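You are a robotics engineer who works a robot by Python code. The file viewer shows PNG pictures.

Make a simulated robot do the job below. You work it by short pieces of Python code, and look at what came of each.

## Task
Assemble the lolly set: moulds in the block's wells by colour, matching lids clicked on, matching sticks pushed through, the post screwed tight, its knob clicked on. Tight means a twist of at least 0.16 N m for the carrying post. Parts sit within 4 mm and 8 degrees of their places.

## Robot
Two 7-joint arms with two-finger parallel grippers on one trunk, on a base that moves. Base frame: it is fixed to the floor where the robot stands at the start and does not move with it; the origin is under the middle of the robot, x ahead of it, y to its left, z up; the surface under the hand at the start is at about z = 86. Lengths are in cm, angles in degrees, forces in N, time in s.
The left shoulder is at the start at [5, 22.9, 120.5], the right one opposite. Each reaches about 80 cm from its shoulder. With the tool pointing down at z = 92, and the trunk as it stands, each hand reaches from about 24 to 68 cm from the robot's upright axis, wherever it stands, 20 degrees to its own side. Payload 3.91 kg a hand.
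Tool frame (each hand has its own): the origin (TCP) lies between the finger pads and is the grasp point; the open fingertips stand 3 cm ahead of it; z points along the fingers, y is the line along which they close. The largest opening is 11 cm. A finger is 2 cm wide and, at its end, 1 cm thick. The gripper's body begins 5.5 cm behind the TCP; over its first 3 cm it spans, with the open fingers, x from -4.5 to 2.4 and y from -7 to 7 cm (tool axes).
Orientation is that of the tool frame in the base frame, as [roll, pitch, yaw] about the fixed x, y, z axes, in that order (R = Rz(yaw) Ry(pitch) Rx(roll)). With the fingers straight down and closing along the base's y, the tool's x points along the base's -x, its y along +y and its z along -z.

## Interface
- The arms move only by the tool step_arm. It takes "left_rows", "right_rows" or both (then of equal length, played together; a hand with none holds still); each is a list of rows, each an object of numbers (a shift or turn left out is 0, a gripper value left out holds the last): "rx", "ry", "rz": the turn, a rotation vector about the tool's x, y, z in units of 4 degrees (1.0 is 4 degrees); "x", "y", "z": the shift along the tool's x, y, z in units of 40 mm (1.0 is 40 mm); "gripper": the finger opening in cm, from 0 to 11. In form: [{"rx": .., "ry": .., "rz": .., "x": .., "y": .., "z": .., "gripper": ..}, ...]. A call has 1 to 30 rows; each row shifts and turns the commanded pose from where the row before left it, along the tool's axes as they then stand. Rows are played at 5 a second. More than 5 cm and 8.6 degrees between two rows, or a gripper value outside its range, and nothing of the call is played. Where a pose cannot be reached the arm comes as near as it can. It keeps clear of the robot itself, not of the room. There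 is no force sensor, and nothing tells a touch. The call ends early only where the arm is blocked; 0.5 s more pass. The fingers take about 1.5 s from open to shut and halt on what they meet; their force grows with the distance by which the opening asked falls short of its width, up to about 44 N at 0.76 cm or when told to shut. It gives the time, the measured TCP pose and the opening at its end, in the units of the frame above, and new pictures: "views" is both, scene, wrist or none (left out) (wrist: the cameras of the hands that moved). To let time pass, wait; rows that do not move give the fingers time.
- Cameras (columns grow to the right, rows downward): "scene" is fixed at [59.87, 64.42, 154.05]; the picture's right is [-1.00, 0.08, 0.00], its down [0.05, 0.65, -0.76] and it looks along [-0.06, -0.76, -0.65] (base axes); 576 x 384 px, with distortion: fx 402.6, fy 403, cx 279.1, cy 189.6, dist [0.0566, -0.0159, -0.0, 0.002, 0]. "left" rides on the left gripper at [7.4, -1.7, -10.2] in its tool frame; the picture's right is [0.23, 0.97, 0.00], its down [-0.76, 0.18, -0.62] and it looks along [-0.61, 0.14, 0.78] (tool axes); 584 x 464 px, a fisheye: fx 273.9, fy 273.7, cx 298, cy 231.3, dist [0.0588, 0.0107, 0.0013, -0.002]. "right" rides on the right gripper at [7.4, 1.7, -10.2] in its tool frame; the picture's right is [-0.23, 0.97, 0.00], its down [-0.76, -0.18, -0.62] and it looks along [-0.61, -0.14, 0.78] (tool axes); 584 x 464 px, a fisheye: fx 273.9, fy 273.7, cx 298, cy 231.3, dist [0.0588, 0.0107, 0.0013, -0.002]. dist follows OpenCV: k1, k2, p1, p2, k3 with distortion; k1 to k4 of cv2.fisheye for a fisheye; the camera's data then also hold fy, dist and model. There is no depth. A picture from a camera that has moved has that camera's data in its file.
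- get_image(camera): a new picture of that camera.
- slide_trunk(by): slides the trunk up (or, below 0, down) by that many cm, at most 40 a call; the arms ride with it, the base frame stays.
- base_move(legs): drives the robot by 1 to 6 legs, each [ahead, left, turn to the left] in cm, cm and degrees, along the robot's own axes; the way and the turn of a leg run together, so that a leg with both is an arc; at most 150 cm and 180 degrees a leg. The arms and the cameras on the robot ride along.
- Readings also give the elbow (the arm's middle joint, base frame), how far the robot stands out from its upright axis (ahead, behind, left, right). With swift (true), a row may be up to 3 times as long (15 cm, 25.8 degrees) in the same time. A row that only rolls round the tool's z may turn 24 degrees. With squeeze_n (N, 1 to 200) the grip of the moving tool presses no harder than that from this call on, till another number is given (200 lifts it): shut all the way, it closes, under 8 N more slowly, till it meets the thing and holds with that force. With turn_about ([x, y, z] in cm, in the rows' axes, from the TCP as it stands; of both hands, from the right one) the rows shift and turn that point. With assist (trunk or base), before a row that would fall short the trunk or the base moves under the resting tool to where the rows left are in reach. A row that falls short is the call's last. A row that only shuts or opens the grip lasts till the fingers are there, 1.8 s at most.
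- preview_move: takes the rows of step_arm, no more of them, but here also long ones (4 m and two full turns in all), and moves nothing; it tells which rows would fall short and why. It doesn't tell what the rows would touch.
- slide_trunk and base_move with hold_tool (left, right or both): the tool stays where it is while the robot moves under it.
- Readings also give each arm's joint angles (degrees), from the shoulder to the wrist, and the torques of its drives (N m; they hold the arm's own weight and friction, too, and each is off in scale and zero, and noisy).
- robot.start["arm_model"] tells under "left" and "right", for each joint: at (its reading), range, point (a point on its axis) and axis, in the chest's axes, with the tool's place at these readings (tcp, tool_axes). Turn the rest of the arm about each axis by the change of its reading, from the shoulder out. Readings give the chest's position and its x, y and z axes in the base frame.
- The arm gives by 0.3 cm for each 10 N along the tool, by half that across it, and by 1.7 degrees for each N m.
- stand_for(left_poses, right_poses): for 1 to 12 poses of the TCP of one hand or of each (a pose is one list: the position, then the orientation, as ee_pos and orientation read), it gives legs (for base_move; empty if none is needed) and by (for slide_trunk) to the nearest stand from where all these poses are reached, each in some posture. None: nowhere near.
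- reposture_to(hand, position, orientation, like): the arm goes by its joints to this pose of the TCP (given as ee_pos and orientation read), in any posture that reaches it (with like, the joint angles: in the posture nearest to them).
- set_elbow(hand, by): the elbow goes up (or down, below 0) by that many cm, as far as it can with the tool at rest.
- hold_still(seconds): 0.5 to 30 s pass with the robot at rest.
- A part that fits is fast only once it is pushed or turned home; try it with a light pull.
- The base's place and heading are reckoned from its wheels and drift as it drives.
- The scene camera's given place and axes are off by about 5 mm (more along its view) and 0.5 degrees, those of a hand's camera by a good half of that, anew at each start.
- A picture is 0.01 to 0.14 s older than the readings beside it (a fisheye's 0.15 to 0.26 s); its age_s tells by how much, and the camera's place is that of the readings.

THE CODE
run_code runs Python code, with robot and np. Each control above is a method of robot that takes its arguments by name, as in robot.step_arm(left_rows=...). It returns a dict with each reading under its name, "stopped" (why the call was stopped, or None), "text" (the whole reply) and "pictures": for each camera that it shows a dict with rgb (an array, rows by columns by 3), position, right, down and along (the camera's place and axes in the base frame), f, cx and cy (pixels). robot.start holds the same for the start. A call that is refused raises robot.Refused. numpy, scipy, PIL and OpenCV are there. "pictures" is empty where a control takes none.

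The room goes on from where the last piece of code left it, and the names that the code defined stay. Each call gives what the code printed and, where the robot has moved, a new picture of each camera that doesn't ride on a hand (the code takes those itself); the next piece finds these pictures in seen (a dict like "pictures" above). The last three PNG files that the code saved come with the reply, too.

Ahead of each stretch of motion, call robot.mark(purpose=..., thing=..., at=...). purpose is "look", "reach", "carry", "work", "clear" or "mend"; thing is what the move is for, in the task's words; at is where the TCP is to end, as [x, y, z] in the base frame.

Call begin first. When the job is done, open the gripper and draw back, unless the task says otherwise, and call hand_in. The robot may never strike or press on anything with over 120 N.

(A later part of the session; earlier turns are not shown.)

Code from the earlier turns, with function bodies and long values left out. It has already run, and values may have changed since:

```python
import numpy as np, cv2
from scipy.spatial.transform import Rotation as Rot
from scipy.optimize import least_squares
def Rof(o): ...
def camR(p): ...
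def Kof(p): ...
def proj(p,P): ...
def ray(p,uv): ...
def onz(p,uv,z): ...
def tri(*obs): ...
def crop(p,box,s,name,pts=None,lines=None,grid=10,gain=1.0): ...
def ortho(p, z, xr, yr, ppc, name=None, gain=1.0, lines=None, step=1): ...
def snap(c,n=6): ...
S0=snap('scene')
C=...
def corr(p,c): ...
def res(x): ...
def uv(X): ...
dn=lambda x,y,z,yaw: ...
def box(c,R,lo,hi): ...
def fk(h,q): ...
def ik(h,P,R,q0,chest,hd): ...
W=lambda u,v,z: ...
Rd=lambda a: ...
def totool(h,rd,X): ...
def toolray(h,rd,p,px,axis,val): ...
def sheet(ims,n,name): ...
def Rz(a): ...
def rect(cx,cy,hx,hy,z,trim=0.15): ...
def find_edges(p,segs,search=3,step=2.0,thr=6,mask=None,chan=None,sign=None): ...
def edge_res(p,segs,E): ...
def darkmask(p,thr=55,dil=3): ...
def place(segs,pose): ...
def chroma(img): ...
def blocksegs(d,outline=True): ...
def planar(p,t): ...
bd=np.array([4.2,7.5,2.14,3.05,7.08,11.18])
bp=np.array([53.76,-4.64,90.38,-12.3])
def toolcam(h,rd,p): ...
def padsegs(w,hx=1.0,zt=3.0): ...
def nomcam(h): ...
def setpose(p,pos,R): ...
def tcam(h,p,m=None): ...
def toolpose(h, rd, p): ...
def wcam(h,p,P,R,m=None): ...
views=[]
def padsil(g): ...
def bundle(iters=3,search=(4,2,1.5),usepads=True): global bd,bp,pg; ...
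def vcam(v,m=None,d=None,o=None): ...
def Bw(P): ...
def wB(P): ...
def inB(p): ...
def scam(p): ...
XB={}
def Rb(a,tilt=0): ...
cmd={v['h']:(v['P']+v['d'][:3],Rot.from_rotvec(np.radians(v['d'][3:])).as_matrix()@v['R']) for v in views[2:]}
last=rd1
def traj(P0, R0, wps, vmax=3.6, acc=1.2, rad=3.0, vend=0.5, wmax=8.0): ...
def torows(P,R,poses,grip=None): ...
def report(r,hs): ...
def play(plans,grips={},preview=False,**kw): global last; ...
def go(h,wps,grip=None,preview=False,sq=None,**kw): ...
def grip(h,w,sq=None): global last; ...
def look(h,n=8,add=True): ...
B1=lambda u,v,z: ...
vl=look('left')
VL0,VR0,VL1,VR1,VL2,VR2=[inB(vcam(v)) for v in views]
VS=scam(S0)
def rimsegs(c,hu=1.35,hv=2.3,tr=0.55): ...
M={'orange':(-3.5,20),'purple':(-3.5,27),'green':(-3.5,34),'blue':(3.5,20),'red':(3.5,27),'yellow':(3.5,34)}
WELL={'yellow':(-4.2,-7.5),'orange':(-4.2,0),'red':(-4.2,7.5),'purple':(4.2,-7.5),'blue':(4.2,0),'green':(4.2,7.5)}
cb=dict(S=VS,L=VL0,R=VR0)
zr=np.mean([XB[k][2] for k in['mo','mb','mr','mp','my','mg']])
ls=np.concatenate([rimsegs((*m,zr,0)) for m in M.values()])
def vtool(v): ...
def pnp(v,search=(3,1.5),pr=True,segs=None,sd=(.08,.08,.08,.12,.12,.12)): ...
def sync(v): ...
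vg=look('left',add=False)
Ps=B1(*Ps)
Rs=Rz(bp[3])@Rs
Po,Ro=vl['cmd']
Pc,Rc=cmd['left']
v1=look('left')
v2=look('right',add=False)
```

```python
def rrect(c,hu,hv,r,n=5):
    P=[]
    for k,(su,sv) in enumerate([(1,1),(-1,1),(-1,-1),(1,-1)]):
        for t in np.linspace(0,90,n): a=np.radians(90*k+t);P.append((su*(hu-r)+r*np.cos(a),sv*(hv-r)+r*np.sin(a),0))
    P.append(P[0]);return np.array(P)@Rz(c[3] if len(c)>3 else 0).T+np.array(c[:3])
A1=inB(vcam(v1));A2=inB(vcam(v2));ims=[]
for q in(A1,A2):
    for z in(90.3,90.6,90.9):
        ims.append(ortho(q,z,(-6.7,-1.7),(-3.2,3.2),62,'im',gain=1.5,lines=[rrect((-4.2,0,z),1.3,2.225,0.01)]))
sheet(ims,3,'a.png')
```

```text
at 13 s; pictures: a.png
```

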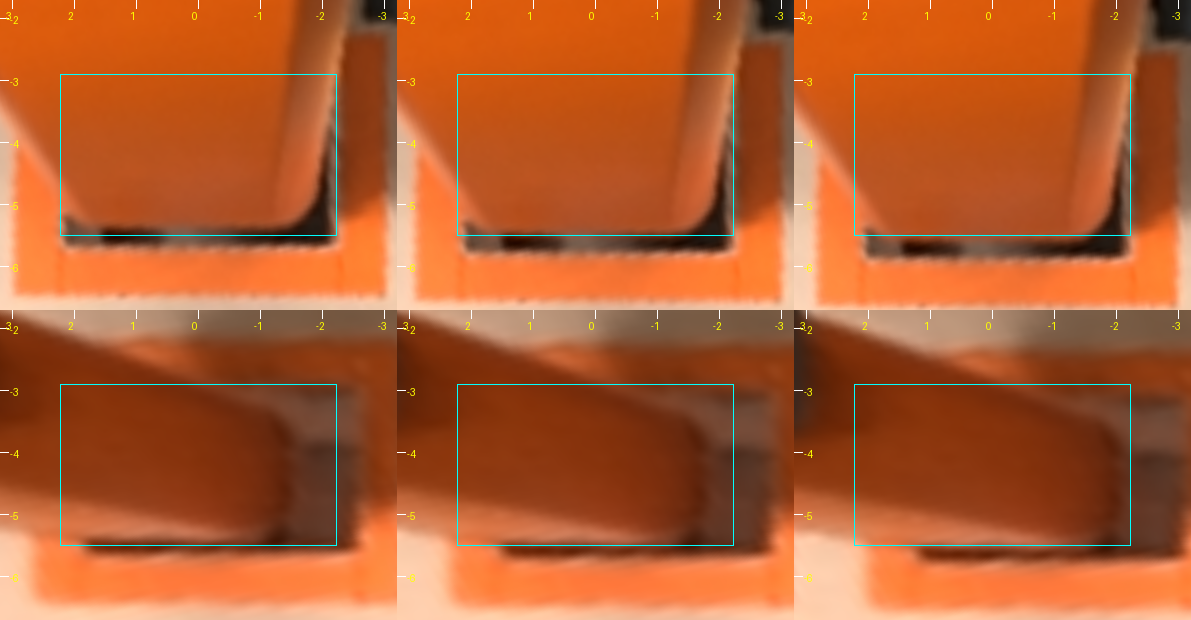

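```python
robot.mark(purpose='carry',thing='orange mould',at=B1(-4.1,0,95.5).round(1).tolist())
go('left',[(B1(-4.0,-0.04,99.45),None),(B1(-4.04,-0.04,95.6),None)],vmax=1.0,acc=0.4,vend=0.25,rad=0.3)
v1=look('left');pnp(v1);v2=look('right',add=False);pnp(v2)
sheet([crop(v1['p'],(200,100,400,270),3,None,gain=1.5),crop(v2['p'],(450,80,584,200),4,None,gain=1.5)],2,'a.png')
```

```text
t=14.9 left B [-4.15 -0.12 95.83] err [-0.11 -0.08  0.23] [ 0.1  0.2 -0.3] w 4.55 q [87, 20, -97, 108, -95, 84, -94] tq [10.43, -0.7, 4.53, -0.04, -0.3, -0.56, -0.01] chest z 120.25 
pnp n 309 mad 0.1 d [ 0.02 -0.01 -0.13 -0.04 -0.09  0.04] tool [-4.090e+00 -6.000e-02  9.579e+01] vs cmd [-0.05 -0.02  0.19] [ 0.05  0.04 -0.26]
pnp n 192 mad 0.09 d [ 0.03 -0.02 -0.13  0.04  0.02 -0.03] tool [ -4.33 -29.1  109.99] vs cmd [-0.03 -0.08 -0.01] [-0.14 -0.3  -0.09]
at 15 s; pictures: scene, a.png
```

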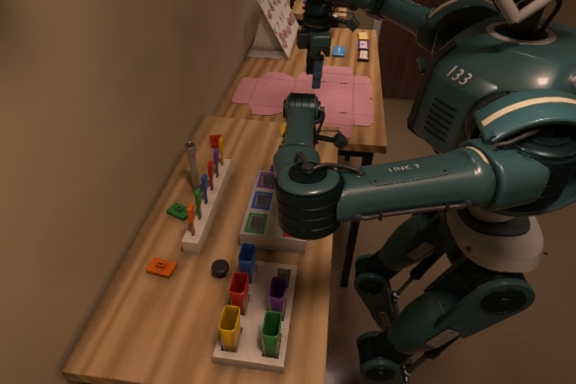

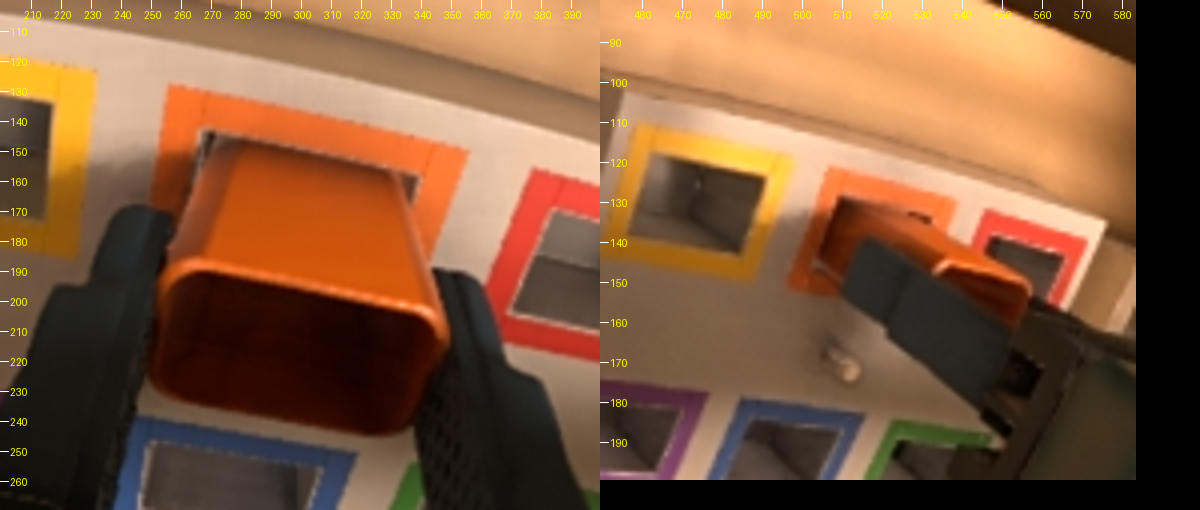

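```python
for px in[(210,132.5),(380,170.3)]:
    d=ray(A1,px)[0];o=A1['position'];print((o+d*(-2.9-o[0])/d[0]).round(2))
```

```text
[-2.9  -7.63 86.24]
[-2.9   8.18 86.72]
at 15 s; pictures: none, as the robot has not moved
```

```python
robot.mark(purpose='clear',thing='orange mould',at=B1(-4.1,0,100).round(1).tolist())
grip('left',5.7)
robot.mark(purpose='reach',thing='purple mould',at=B1(-3.5,27,95.7).round(1).tolist())
go('left',[(B1(-4.04,-0.04,100.5),None),(B1(-3.5,27.05,100.5),None),(B1(-3.5,27.05,98.6),None)],rad=2.0,vmax=3.6)
v1=look('left');pnp(v1);v2=look('right',add=False);pnp(v2)
A1=inB(vcam(v1));A2=inB(vcam(v2))
ls=np.concatenate([rimsegs((*m,zr,0)) for m in M.values()])
ortho(A1,zr,(-7,7),(16,38),45,'a.png',gain=1.4,lines=ls)
sheet([ortho(q,z,(-6.7,-1.7),(-3.2,3.2),62,'im',gain=1.5,lines=[rrect((-4.2,0,z),1.35,2.3,0.6)]) for q in(A2,scam(snap('scene'))) for z in(94.6,94.9,95.2)],3,'b.png')
```

```text
t=15.6 left B [-4.08 -0.1  95.48] err [-0.04 -0.06 -0.12] [ 0.2  0.1 -0.2] w 5.72 q [87, 20, -97, 108, -96, 83, -94] tq [12.27, 0.11, 6.07, 0.41, -0.01, -0.08, -0.06] chest z 120.22 
t=18.5 left B [-3.46 26.88 98.35] err [ 0.04 -0.17 -0.25] [-0.   0.1  0.1] w 5.72 q [88, 68, -94, 119, -94, 85, -131] tq [9.71, -0.13, 5.78, -0.19, 0.0, 0.01, -0.03] chest z 120.72 
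pnp n 199 mad 0.06 d [-0.03  0.17  0.26 -0.08  0.    0.03] tool [-3.58 27.   98.73] vs cmd [-0.08 -0.05  0.13] [-0.1   0.05  0.13]
pnp n 233 mad 0.09 d [-0.03  0.03 -0.06 -0.03  0.02 -0.04] tool [ -4.39 -29.08 110.02] vs cmd [-0.08 -0.06  0.02] [-0.15 -0.27 -0.11]
at 19 s; pictures: scene, a.png, b.png
```

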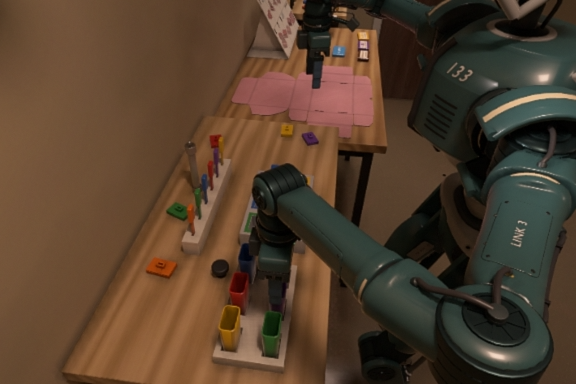

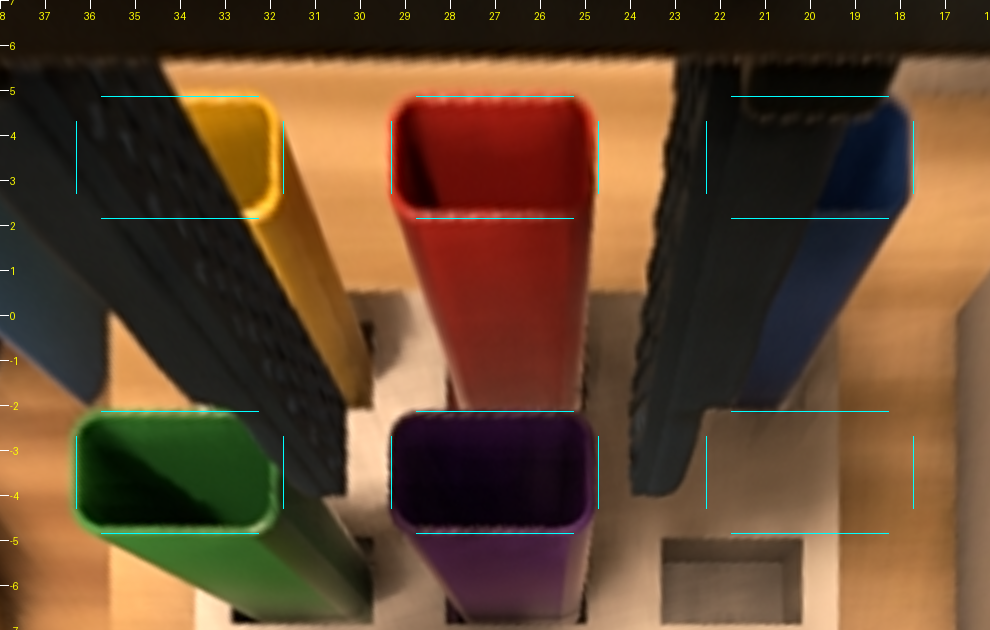

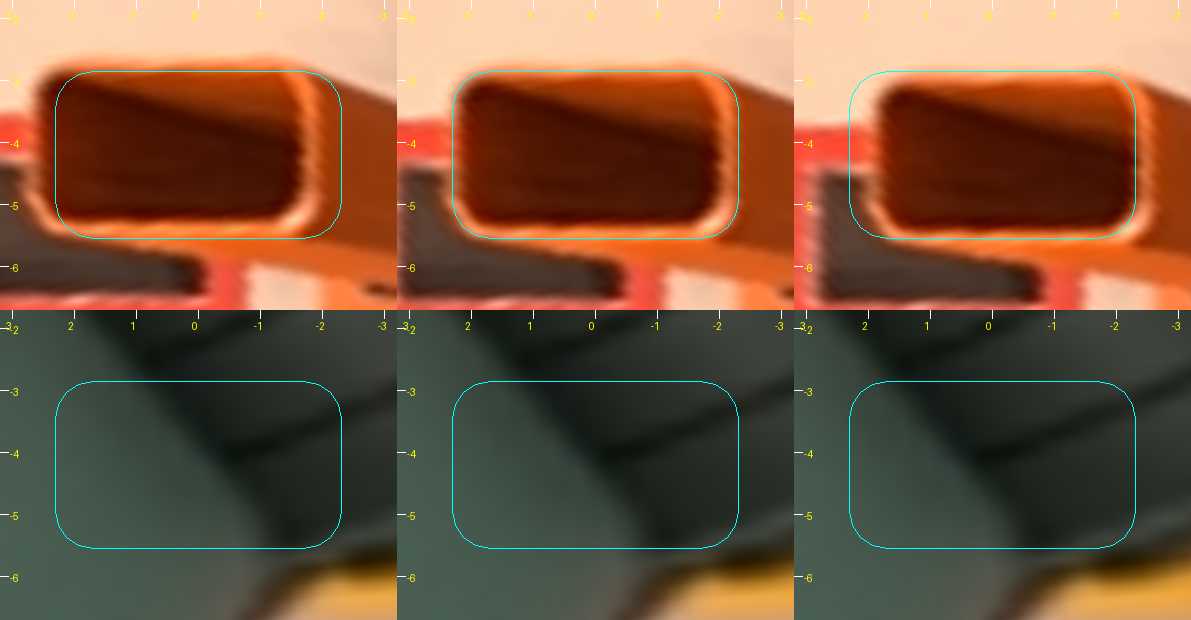

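```python
def cB(h): return wB(cmd[h][0])[0]
def take_mould(name,du=0,dv=0,zc=101.5,via=[]):
    global vg,v1,v2,zfoot
    m=cB('left')+[du,dv,0];w=WELL[name]
    robot.mark(purpose='reach',thing=name+' mould',at=B1(m[0],m[1],95.7).round(1).tolist())
    go('left',[(B1(m[0],m[1],95.7),Rb(0))],vmax=2.0)
    grip('left',0,sq=20)
    vg=look('left',add=False,n=4);pnp(vg)
    assert 4.3<last['left_width']<4.8
    robot.mark(purpose='carry',thing=name+' mould',at=B1(w[0],w[1],95.9).round(1).tolist())
    go('left',[(B1(m[0],m[1],zc),None)]+[(B1(*q),None) for q in via]+[(B1(w[0]+0.12,w[1],zc),None),(B1(w[0]+0.12,w[1],99.9),None)],rad=2.0,vmax=3.4)
    v1=look('left');P,R=pnp(v1);v2=look('right',add=False);pnp(v2)
    zfoot=P[2]-(cB0+8.95-95.63)
    ims=[ortho(inB(vcam(v)),z,(w[0]-2.5,w[0]+2.5),(w[1]-3.2,w[1]+3.2),62,'im',gain=1.5,lines=[rrect((*w,z),1.075,1.97,0.55)]) for v in(v1,v2) for z in(zfoot-0.2,zfoot,zfoot+.2)]
    sheet(ims,3,'a.png');print('zfoot',zfoot)
cB0=95.7
take_mould('purple',0.08,0.08)
```

```text
t=19.8 left B [-3.47 27.05 95.52] err [-0.05 -0.08 -0.18] [-0.1 -0.   0.2] w 5.72 q [88, 68, -99, 118, -96, 81, -131] tq [8.8, -0.21, 5.69, 0.06, -0.04, -0.07, -0.01] chest z 120.41 
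t=21.1 left B [-3.47 27.05 95.51] err [-0.05 -0.08 -0.19] [-0.   0.1  0.2] w 4.5 q [88, 68, -99, 118, -96, 81, -131] tq [9.71, -0.32, 5.81, 0.14, 0.11, 0.09, -0.04] chest z 120.41 
pnp n 147 mad 0.06 d [-0.03  0.05 -0.07  0.04 -0.01  0.01] tool [-3.51 27.13 95.56] vs cmd [-0.09  0.   -0.14] [0.02 0.02 0.19]
t=24.7 left B [ 4.25 -7.64 99.71] err [-0.07 -0.14 -0.19] [-0.1 -0.   0.2] w 4.46 q [90, 4, -94, 79, -89, 86, -106] tq [14.49, 0.5, 6.14, -0.31, 0.01, -0.02, -0.01] chest z 120.66 
pnp n 351 mad 0.12 d [ 0.02 -0.03  0.09  0.02 -0.2  -0.05] tool [ 4.28 -7.62 99.88] vs cmd [-0.04 -0.12 -0.02] [-0.05 -0.19  0.18]
pnp n 179 mad 0.13 d [ 0.05  0.01 -0.07 -0.   -0.03 -0.02] tool [ -4.38 -29.12 110.03] vs cmd [-0.07 -0.1   0.03] [-0.15 -0.25 -0.08]
zfoot 90.8634061637885
at 25 s; pictures: scene, a.png
```

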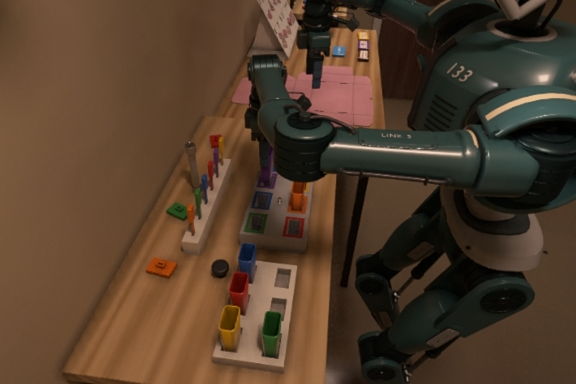

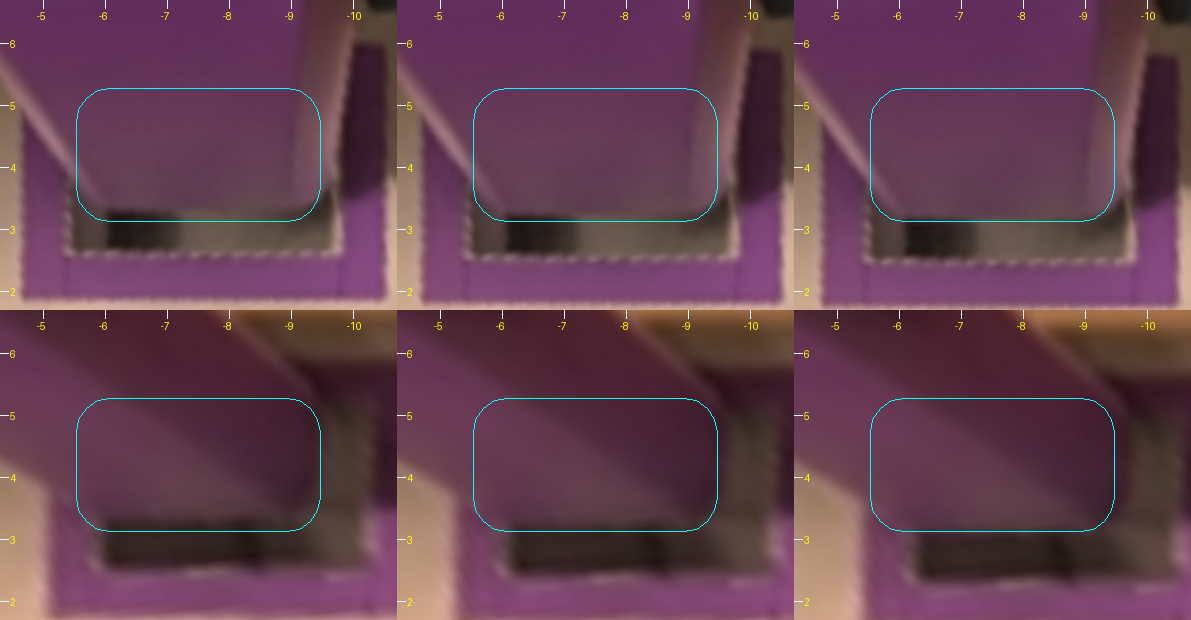

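```python
def seat_mould(name,du,dv,nxt=None):
    global v1,v2
    m=cB('left')+[du,dv,0]
    robot.mark(purpose='carry',thing=name+' mould',at=B1(m[0],m[1],95.8).round(1).tolist())
    go('left',[(B1(m[0],m[1],99.5),None),(B1(m[0],m[1],95.75),None)],vmax=1.2,acc=0.4,vend=0.25,rad=0.3)
    v1=look('left',add=False,n=4);P,R=pnp(v1)
    assert P[2]<96.05
    robot.mark(purpose='clear',thing=name+' mould',at=B1(m[0],m[1],100).round(1).tolist())
    grip('left',5.7)
    if nxt:
        q=M[nxt]
        robot.mark(purpose='reach',thing=nxt+' mould',at=B1(q[0],q[1],95.7).round(1).tolist())
        go('left',[(B1(m[0],m[1],100.5),None),(B1(q[0]+.05,q[1]+.1,100.5),None),(B1(q[0]+.05,q[1]+.1,98.6),None)],rad=2.0,vmax=3.6)
        v1=look('left');P,R=pnp(v1);v2=look('right',add=False);pnp(v2);w=WELL[name]
        sheet([ortho(inB(vcam(v1)),zr,(q[0]-2.5,q[0]+2.5),(q[1]-3.2,q[1]+3.2),62,'im',gain=1.5,lines=[rrect((P[0],P[1],zr),1.35,2.3,0.6)]),
               ortho(inB(vcam(v2)),94.92,(w[0]-2.5,w[0]+2.5),(w[1]-3.2,w[1]+3.2),62,'im',gain=1.5,lines=[rrect((*w,0),1.35,2.3,0.6)])],2,'a.png')
seat_mould('purple',-0.1,0.17,'blue')
```

```text
t=26.4 left B [ 4.15 -7.39 95.74] err [-0.07 -0.06 -0.01] [-0.2  0.3  0.1] w 4.46 q [86, 4, -96, 78, -92, 83, -107] tq [11.81, 1.16, 3.64, -0.77, -0.62, 0.04, 0.01] chest z 120.74 
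pnp n 374 mad 0.14 d [-0.01 -0.1  -0.07 -0.04 -0.12  0.01] tool [ 4.18 -7.48 95.78] vs cmd [-0.04 -0.15  0.03] [-0.27  0.06  0.03]
t=27.1 left B [ 4.29 -7.28 95.43] err [ 0.07  0.05 -0.32] [-0.2 -0.3  0.1] w 5.68 q [86, 4, -96, 79, -93, 82, -106] tq [15.16, -0.76, 5.99, 0.15, -0.02, 0.01, 0.03] chest z 120.72 
t=30.1 left B [ 3.78 20.14 98.54] err [ 0.23  0.04 -0.06] [0.1 0.  0.1] w 5.68 q [90, 49, -96, 103, -91, 85, -128] tq [12.17, -0.51, 6.09, -0.3, -0.02, -0.04, -0.02] chest z 120.69 
pnp n 256 mad 0.08 d [-0.01 -0.05  0.05 -0.05  0.17 -0.04] tool [ 3.79 20.06 98.63] vs cmd [ 0.24 -0.04  0.03] [0.01 0.23 0.05]
pnp n 201 mad 0.1 d [ 0.01 -0.05 -0.04 -0.03 -0.04 -0.05] tool [ -4.38 -29.11 110.04] vs cmd [-0.08 -0.09  0.04] [-0.17 -0.26 -0.12]
at 30 s; pictures: scene, a.png
```

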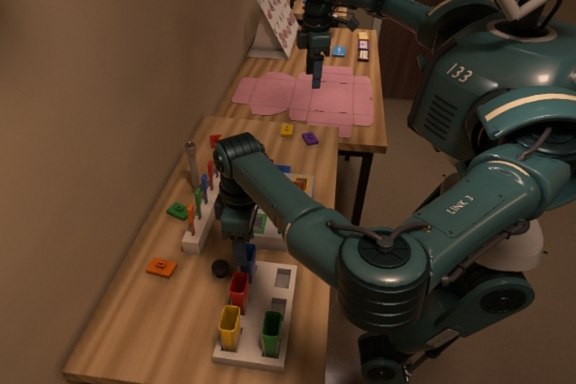

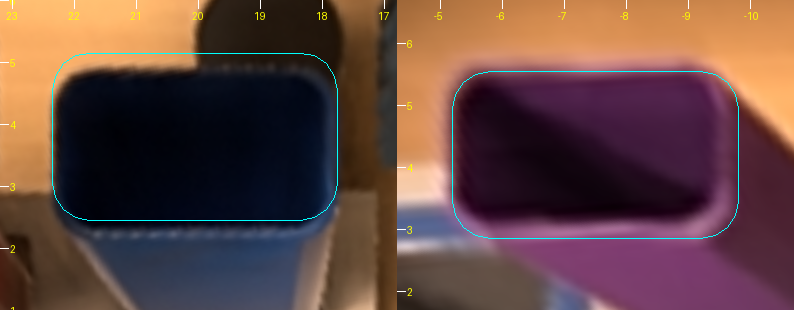

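```python
take_mould('blue',-0.12,-0.02)
```

```text
t=31.1 left B [ 3.48 19.97 95.63] err [ 0.05 -0.11 -0.07] [0.2 0.1 0.1] w 5.68 q [87, 49, -97, 103, -94, 82, -127] tq [12.49, -0.07, 5.94, 0.21, -0.01, -0.04, 0.02] chest z 120.69 
t=32.3 left B [ 3.49 19.96 95.63] err [ 0.06 -0.12 -0.07] [0.2 0.  0.1] w 4.46 q [87, 49, -97, 103, -94, 82, -127] tq [12.47, 0.31, 6.19, 0.26, 0.03, 0.04, -0.04] chest z 120.69 
pnp n 231 mad 0.08 d [-0.06  0.04 -0.18  0.01  0.12  0.09] tool [ 3.38 20.04 95.52] vs cmd [-0.05 -0.04 -0.18] [0.09 0.17 0.12]
t=35.1 left B [ 4.460e+00 -2.000e-02  9.972e+01] err [ 0.14 -0.02 -0.18] [0.1 0.  0.1] w 4.46 q [90, 17, -94, 90, -90, 87, -109] tq [14.17, -0.69, 6.12, -0.51, -0.01, -0.06, -0.07] chest z 120.67 
pnp n 371 mad 0.11 d [-0.09  0.05  0.03 -0.22 -0.12  0.02] tool [4.330e+00 3.000e-02 9.986e+01] vs cmd [ 0.01  0.03 -0.04] [-0.09 -0.14  0.1 ]
pnp n 174 mad 0.12 d [ 0.02 -0.02 -0.04 -0.04 -0.01 -0.04] tool [ -4.37 -29.09 110.03] vs cmd [-0.07 -0.06  0.03] [-0.19 -0.23 -0.1 ]
zfoot 90.83954584341936
at 35 s; pictures: scene, a.png
```

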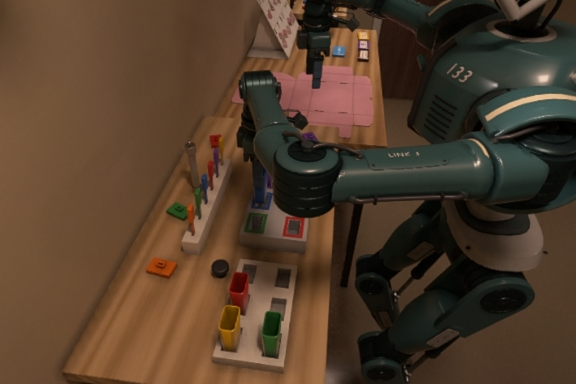

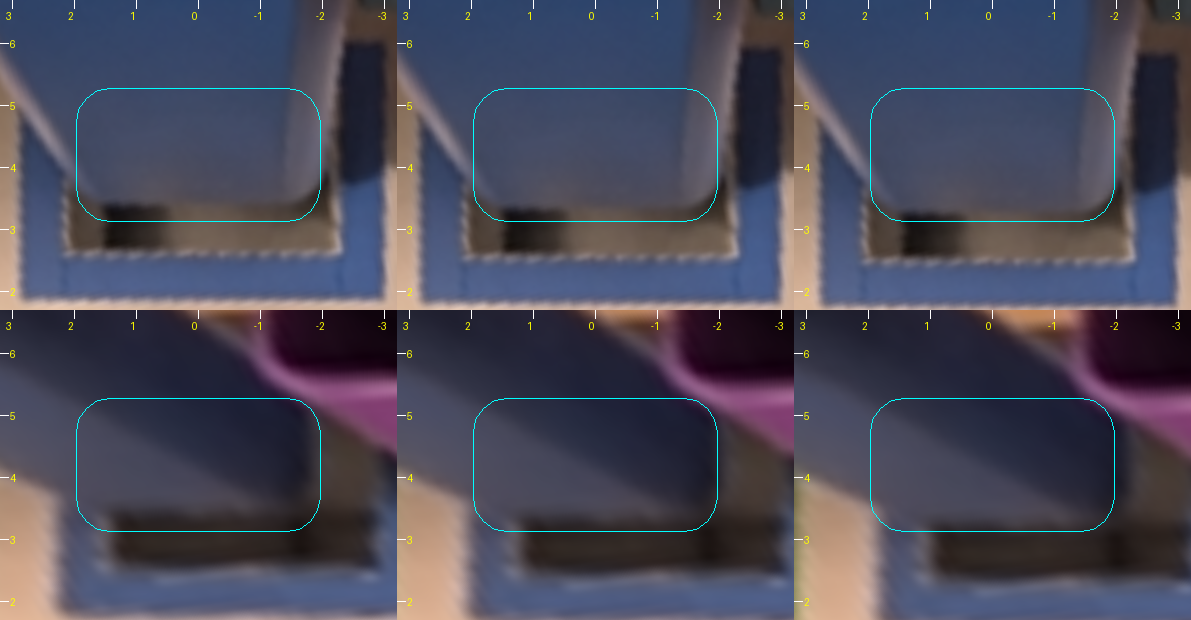

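```python
seat_mould('blue',-0.17,0.08,'red')
```

```text
t=36.7 left B [ 4.160e+00 -9.000e-02  9.579e+01] err [ 0.01 -0.17  0.04] [-0.   0.2  0.1] w 4.46 q [86, 16, -96, 89, -93, 83, -109] tq [13.81, -0.41, 5.72, -0.73, -0.29, 0.0, 0.02] chest z 120.67 
pnp n 396 mad 0.12 d [ 0.   -0.01 -0.15 -0.17 -0.38 -0.07] tool [ 4.130e+00 -7.000e-02  9.574e+01] vs cmd [-0.02 -0.15 -0.01] [-0.12 -0.15  0.01]
t=37.6 left B [ 4.170e+00 -9.000e-02  9.565e+01] err [ 0.02 -0.17 -0.1 ] [-0.  -0.   0.1] w 5.7 q [86, 16, -96, 89, -94, 83, -109] tq [14.94, 0.24, 6.34, 0.34, 0.01, 0.02, 0.01] chest z 120.66 
t=40.4 left B [ 3.43 27.33 98.49] err [-0.12  0.23 -0.11] [-0.1 -0.   0.1] w 5.7 q [90, 59, -95, 102, -91, 84, -138] tq [11.75, -0.41, 6.15, -0.12, -0.01, 0.0, 0.03] chest z 120.87 
pnp n 128 mad 0.07 d [-0.01  0.05  0.22 -0.05 -0.   -0.03] tool [ 3.43 27.35 98.74] vs cmd [-0.12  0.25  0.14] [-0.11 -0.02  0.01]
pnp n 175 mad 0.11 d [ 0.02 -0.04 -0.05 -0.04 -0.04 -0.05] tool [ -4.38 -29.11 110.02] vs cmd [-0.07 -0.09  0.02] [-0.18 -0.26 -0.12]
at 40 s; pictures: scene, a.png
```

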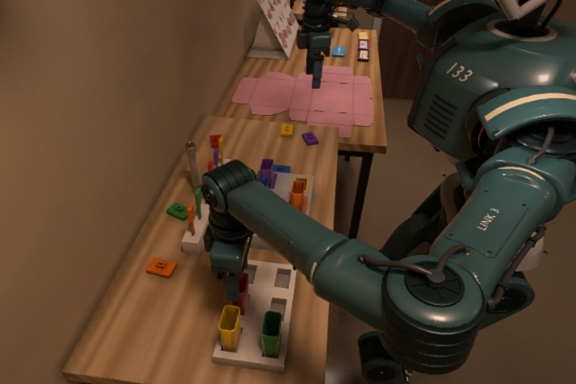

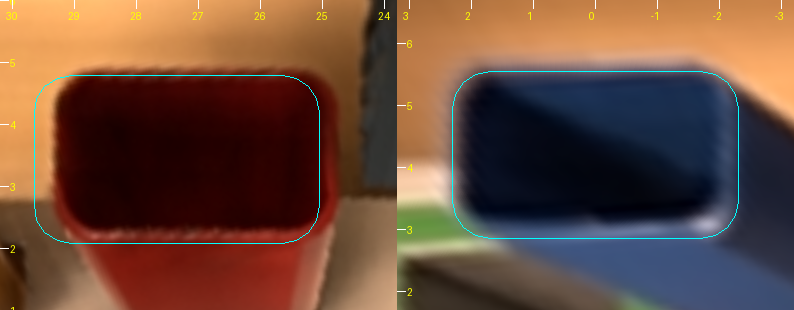

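```python
take_mould('red',0.02,-0.08)
```

```text
t=41.7 left B [ 3.51 27.16 95.61] err [-0.06  0.14 -0.09] [-0.  -0.   0.2] w 5.7 q [86, 58, -96, 101, -94, 81, -138] tq [11.58, 0.75, 6.19, 0.19, -0.01, -0.05, -0.04] chest z 120.87 
t=42.7 left B [ 3.51 27.16 95.59] err [-0.06  0.14 -0.11] [-0.  -0.   0.2] w 4.53 q [86, 58, -96, 101, -94, 81, -138] tq [11.73, 0.34, 6.01, 0.1, 0.03, 0.04, -0.01] chest z 120.87 
pnp n 90 mad 0.07 d [-0.02  0.02 -0.13  0.05 -0.01 -0.03] tool [ 3.56 27.19 95.55] vs cmd [-0.01  0.17 -0.15] [ 0.07 -0.01  0.11]
t=45.6 left B [-4.08  7.66 99.68] err [-0.    0.16 -0.22] [-0.  -0.   0.2] w 4.49 q [92, 35, -95, 117, -90, 86, -100] tq [11.64, -0.6, 5.63, -0.46, -0.01, -0.03, -0.08] chest z 120.28 
pnp n 216 mad 0.12 d [-0.01 -0.02 -0.16 -0.04  0.01 -0.11] tool [-4.11  7.62 99.61] vs cmd [-0.03  0.12 -0.29] [-0.05 -0.02  0.06]
pnp n 133 mad 0.12 d [ 0.04 -0.02 -0.05 -0.03 -0.05 -0.04] tool [ -4.37 -29.07 110.01] vs cmd [-0.06 -0.05  0.01] [-0.18 -0.22 -0.1 ]
zfoot 90.58695730868342
at 46 s; pictures: scene, a.png
```

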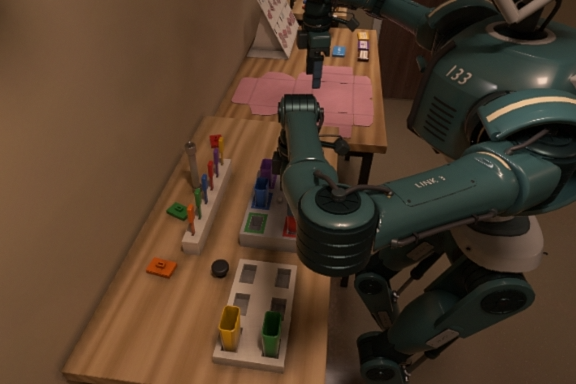

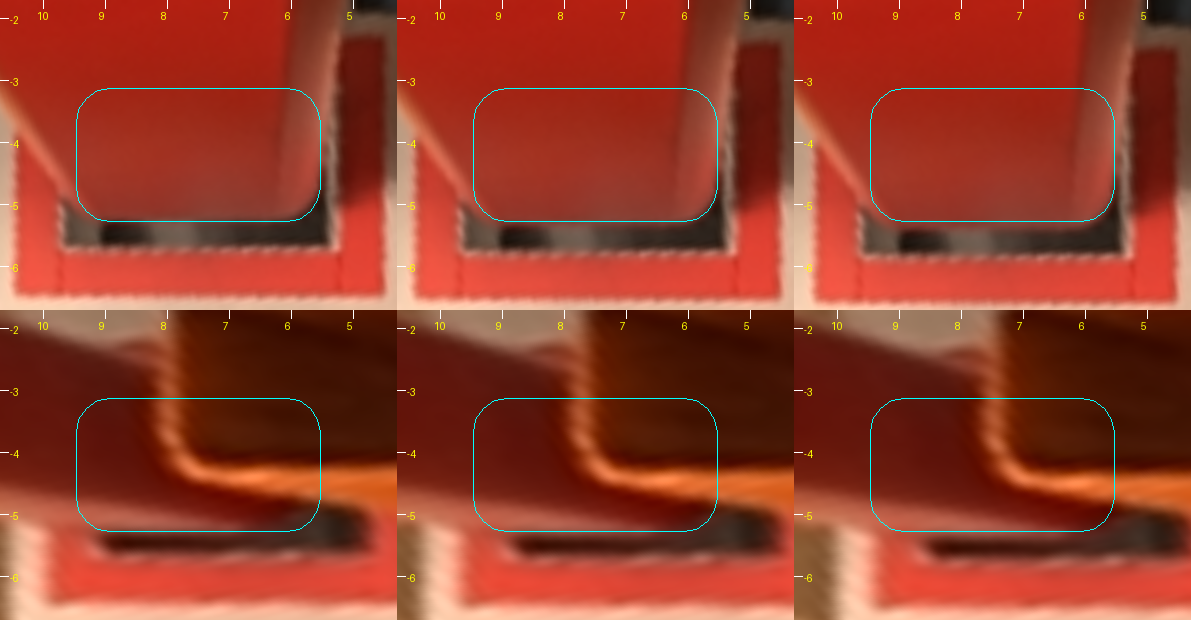

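```python
seat_mould('red',0.0,0.03,'green')
```

```text
t=47.3 left B [-4.16  7.49 95.85] err [-0.08 -0.04  0.1 ] [0.1 0.  0.2] w 4.49 q [88, 35, -98, 116, -96, 82, -100] tq [9.85, -0.65, 3.82, -0.13, -0.17, -0.09, 0.05] chest z 120.29 
pnp n 281 mad 0.1 d [ 0.02  0.02 -0.12 -0.08 -0.08 -0.1 ] tool [-4.09  7.56 95.79] vs cmd [-0.01  0.03  0.04] [ 0.02 -0.11  0.06]
t=47.9 left B [-4.06  7.66 95.48] err [ 0.02  0.13 -0.27] [0.1 0.  0.2] w 5.69 q [88, 34, -98, 116, -96, 82, -100] tq [11.83, 0.41, 6.07, 0.64, -0.02, -0.08, 0.01] chest z 120.27 
t=51.0 left B [-3.35 34.17 98.35] err [ 0.1   0.07 -0.25] [0.1 0.  0.2] w 5.69 q [88, 76, -95, 113, -93, 85, -145] tq [8.31, 0.21, 6.07, -0.09, 0.04, 0.12, -0.08] chest z 120.75 
pnp n 70 mad 0.06 d [-0.01  0.05  0.02 -0.05 -0.04 -0.02] tool [-3.4  34.21 98.47] vs cmd [ 0.05  0.11 -0.13] [ 0.12 -0.05  0.04]
pnp n 172 mad 0.12 d [ 0.   -0.03 -0.04 -0.04 -0.04 -0.04] tool [ -4.39 -29.1  110.03] vs cmd [-0.08 -0.08  0.03] [-0.18 -0.26 -0.1 ]
at 51 s; pictures: scene, a.png
```

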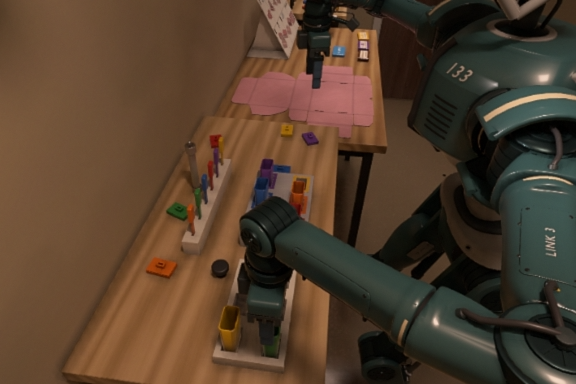

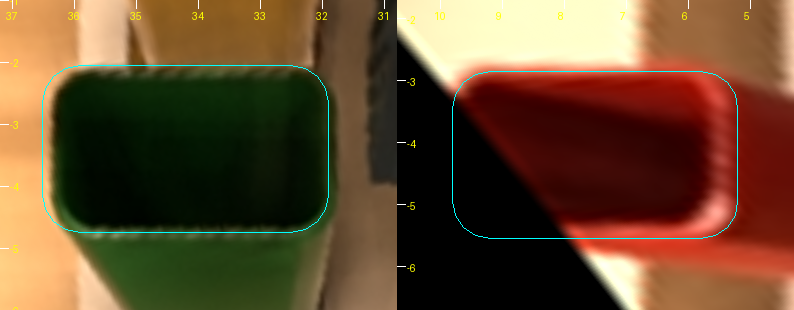

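```python
take_mould('green',-0.03,-0.08)
```

```text
t=52.1 left B [-3.49 33.98 95.53] err [-0.01 -0.04 -0.17] [0.1 0.  0.2] w 5.69 q [85, 76, -96, 113, -95, 80, -145] tq [8.04, 1.13, 5.79, 0.51, -0.02, -0.02, -0.02] chest z 120.75 
t=53.1 left B [-3.51 33.98 95.52] err [-0.03 -0.04 -0.18] [0.1 0.  0.2] w 4.5 q [85, 76, -96, 113, -96, 80, -145] tq [8.45, 0.61, 5.94, 0.18, 0.05, 0.06, -0.02] chest z 120.75 
pnp n 26 mad 0.06 d [-0.03  0.02 -0.13  0.08  0.02 -0.03] tool [-3.48 34.07 95.51] vs cmd [ 0.    0.05 -0.19] [0.16 0.   0.06]
t=56.3 left B [ 4.27  7.5  99.74] err [-0.05  0.   -0.16] [-0.3 -0.1 -0. ] w 4.48 q [92, 30, -95, 98, -89, 85, -114] tq [13.68, 0.28, 6.37, -0.42, 0.02, -0.06, -0.09] chest z 120.7 
pnp n 282 mad 0.14 d [ 0.01 -0.04  0.1   0.04 -0.05  0.09] tool [ 4.35  7.51 99.99] vs cmd [0.03 0.01 0.09] [-0.25 -0.08  0.1 ]
pnp n 160 mad 0.14 d [ 0.02 -0.   -0.04 -0.08 -0.01 -0.05] tool [ -4.38 -29.07 110.04] vs cmd [-0.07 -0.05  0.04] [-0.22 -0.25 -0.11]
zfoot 90.96768607342024
at 56 s; pictures: scene, a.png
```

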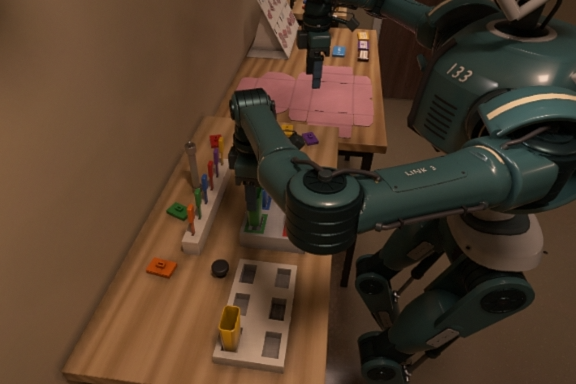

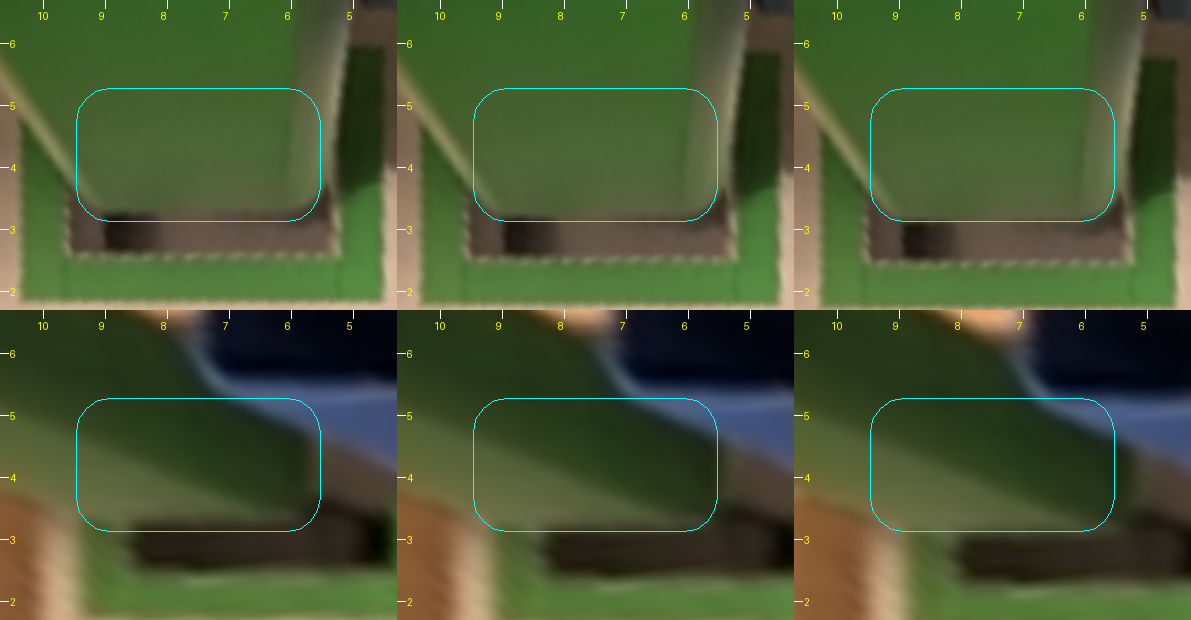

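```python
seat_mould('green',-0.1,0.14,'yellow')
```

```text
t=57.8 left B [ 4.2   7.59 95.95] err [-0.02 -0.05  0.2 ] [-0.3  0.2  0.1] w 4.48 q [88, 29, -97, 97, -93, 82, -114] tq [12.54, 0.77, 4.43, -1.27, -0.67, 0.41, -0.02] chest z 120.75 
pnp n 292 mad 0.12 d [-0.01  0.01 -0.04  0.1  -0.1  -0.01] tool [ 4.27  7.6  95.94] vs cmd [ 0.05 -0.04  0.19] [-0.25  0.11  0.08]
t=58.7 left B [ 4.34  7.71 95.5 ] err [ 0.12  0.07 -0.25] [-0.3  0.2  0.2] w 5.69 q [87, 29, -98, 97, -93, 81, -114] tq [14.48, -0.54, 6.22, 0.37, 0.04, 0.09, 0.01] chest z 120.74 
t=61.5 left B [ 3.55 34.05 98.59] err [-0.   -0.05 -0.01] [-0.1  0.3 -0. ] w 5.69 q [91, 65, -96, 97, -90, 85, -150] tq [11.23, 0.26, 6.27, 0.1, -0.07, -0.02, 0.04] chest z 120.55 
pnp n 31 mad 0.09 d [ 0.   -0.    0.08 -0.06 -0.01  0.01] tool [ 3.56 34.04 98.76] vs cmd [ 0.01 -0.06  0.16] [-0.08  0.19 -0.03]
pnp n 161 mad 0.14 d [ 0.02 -0.03 -0.04 -0.06 -0.03 -0.06] tool [ -4.38 -29.09 110.04] vs cmd [-0.07 -0.07  0.04] [-0.2  -0.25 -0.12]
at 62 s; pictures: scene, a.png
```

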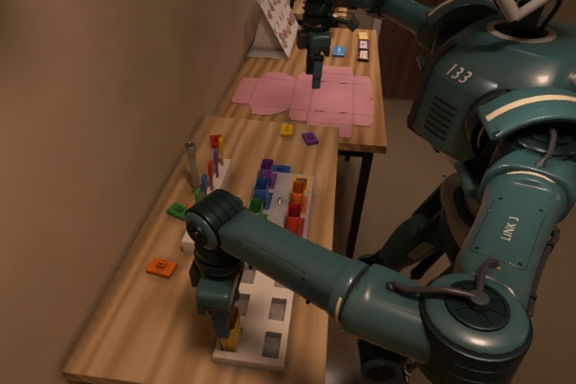

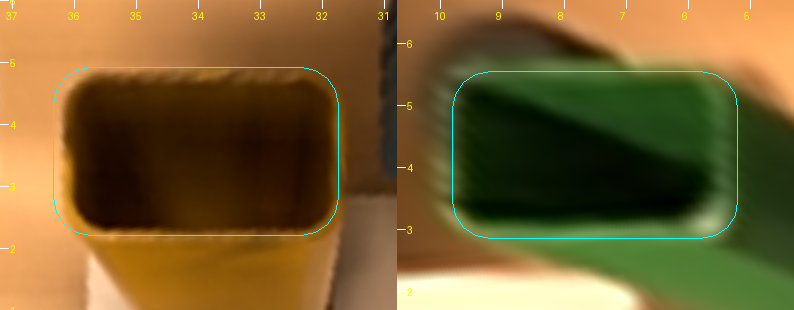

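```python
take_mould('yellow',-0.04,-0.06,zc=105.8)
```

```text
t=62.6 left B [ 3.45 34.13 95.5 ] err [-0.06  0.09 -0.2 ] [-0.1  0.3 -0. ] w 5.69 q [87, 65, -97, 97, -92, 81, -150] tq [11.06, 0.69, 6.14, -0.03, 0.01, -0.01, -0.01] chest z 120.55 
t=63.8 left B [ 3.45 34.13 95.51] err [-0.06  0.09 -0.19] [-0.1  0.2 -0. ] w 4.49 q [87, 65, -97, 97, -92, 81, -150] tq [11.08, 0.32, 6.07, 0.0, 0.03, 0.06, -0.03] chest z 120.55 
pnp n 5 mad 0.1 d [-0.04  0.03 -0.13  0.07 -0.   -0.04] tool [ 3.42 34.2  95.48] vs cmd [-0.09  0.16 -0.22] [ 0.06  0.19 -0.07]
t=68.5 left B [-4.17 -7.49 99.82] err [-0.09  0.01 -0.08] [-0.1  0.2 -0. ] w 4.49 q [93, 7, -96, 99, -88, 84, -90] tq [12.76, 0.64, 6.19, -0.34, -0.03, -0.07, 0.02] chest z 120.28 
pnp n 151 mad 0.1 d [ 0.05 -0.04 -0.15  0.01  0.03 -0.03] tool [-4.1  -7.52 99.72] vs cmd [-0.02 -0.02 -0.18] [-0.01  0.17 -0.06]
pnp n 79 mad 0.16 d [ 0.04 -0.03 -0.05 -0.04  0.02 -0.04] tool [ -4.36 -29.1  110.02] vs cmd [-0.05 -0.08  0.02] [-0.19 -0.2  -0.11]
zfoot 90.70121910377325
at 68 s; pictures: scene, a.png
```

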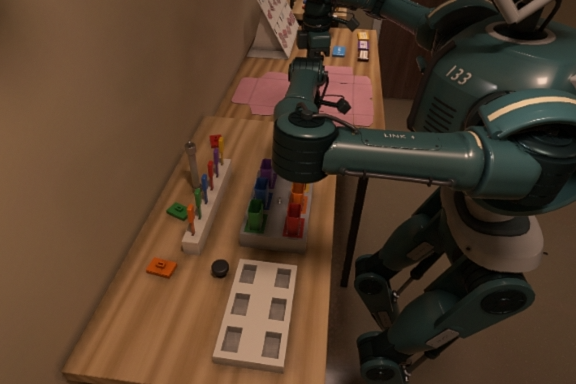

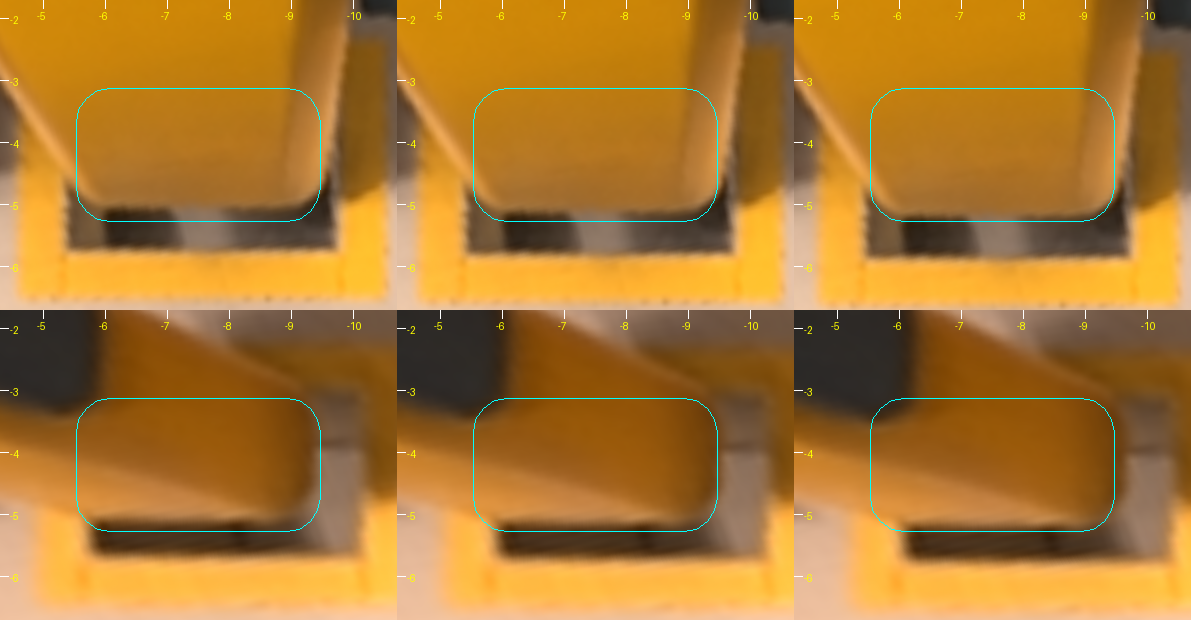

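```python
seat_mould('yellow',-0.14,0.05)
def fit_rect(vs,c0,dims,freedims=False,search=(3,1.5,1.2),thr=8,trim=0.3,freez=True,pr=True):
    x=np.r_[c0,dims].astype(float)
    mk=lambda x:place(rect(0,0,x[4],x[5],0,trim),x[:4])
    for sr in search:
        Es=[find_edges(q,mk(x),sr,mask=m,thr=thr,step=1.5) for q,m in vs]
        s=least_squares(lambda y:np.concatenate([edge_res(q,mk(y),E)/0.3 for (q,m),E in zip(vs,Es)]+[(y[4:]-dims)/(0.3 if freedims else 0.002),[(y[2]-c0[2])/(0.5 if freez else 0.002)],(y[[0,1,3]]-np.array(c0)[[0,1,3]])/[1,1,5]]),x,loss='cauchy');x=s.x
    if pr: print(x.round(2),[len(E) for E in Es],[np.median(abs(edge_res(q,mk(x),E))).round(2) for (q,m),E in zip(vs,Es) if len(E)])
    return x
BV=lambda v:(inB(vcam(v)),v['mask'])
RV=[BV(views[i]) for i in(1,3,5)]
ims=[]
for c in[(-4.3,-33.6),(2.8,-36.7),(2.3,-16.6),(23,-27.5)]:
    for i in(3,5,2):
        ims.append(ortho(BV(views[i])[0],86.85,(c[0]-4,c[0]+4),(c[1]-4,c[1]+4),38,'im',gain=1.3))
sheet(ims,3,'a.png')
```

```text
t=70.3 left B [-4.34 -7.46 96.78] err [-0.12 -0.01  1.03] [-0.2 -0.4 -0. ] w 4.53 q [91, 6, -99, 99, -91, 80, -90] tq [6.82, -0.24, -0.37, -0.96, -0.34, -0.25, 0.01] chest z 120.48 
pnp n 140 mad 0.09 d [-0.08 -0.1  -0.19 -0.14  0.04 -0.03] tool [-4.34 -7.54 96.59] vs cmd [-0.12 -0.09  0.84] [-0.33 -0.39 -0.01]
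Traceback (most recent call last):
  File "code31", line 1, in <module>
    seat_mould('yellow',-0.14,0.05)
    ~~~~~~~~~~^^^^^^^^^^^^^^^^^^^^^
  File "code23", line 8, in seat_mould
    assert P[2]<96.05
           ^^^^^^^^^^
AssertionError
at 70 s; pictures: scene
```

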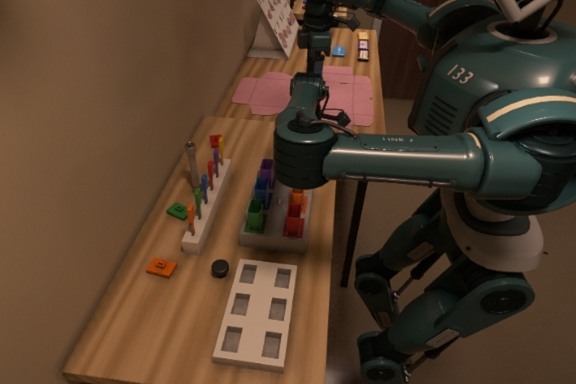

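```python
v2=look('right',add=False);pnp(v2);v1=look('left',add=False);pnp(v1)
crop(v1['p'],(180,90,420,290),5,'a.png',gain=1.5);crop(v2['p'],(410,70,584,230),6,'b.png',gain=1.5)
```

```text
pnp n 73 mad 0.13 d [ 0.    0.03 -0.04 -0.04  0.02 -0.03] tool [ -4.49 -29.02 110.1 ] vs cmd [-0.18 -0.    0.1 ] [-0.26 -0.34 -0.13]
pnp n 140 mad 0.09 d [-0.08 -0.11 -0.19 -0.13  0.05 -0.02] tool [-4.34 -7.54 96.59] vs cmd [-0.12 -0.09  0.84] [-0.32 -0.39 -0.01]
at 70 s; pictures: a.png, b.png
```

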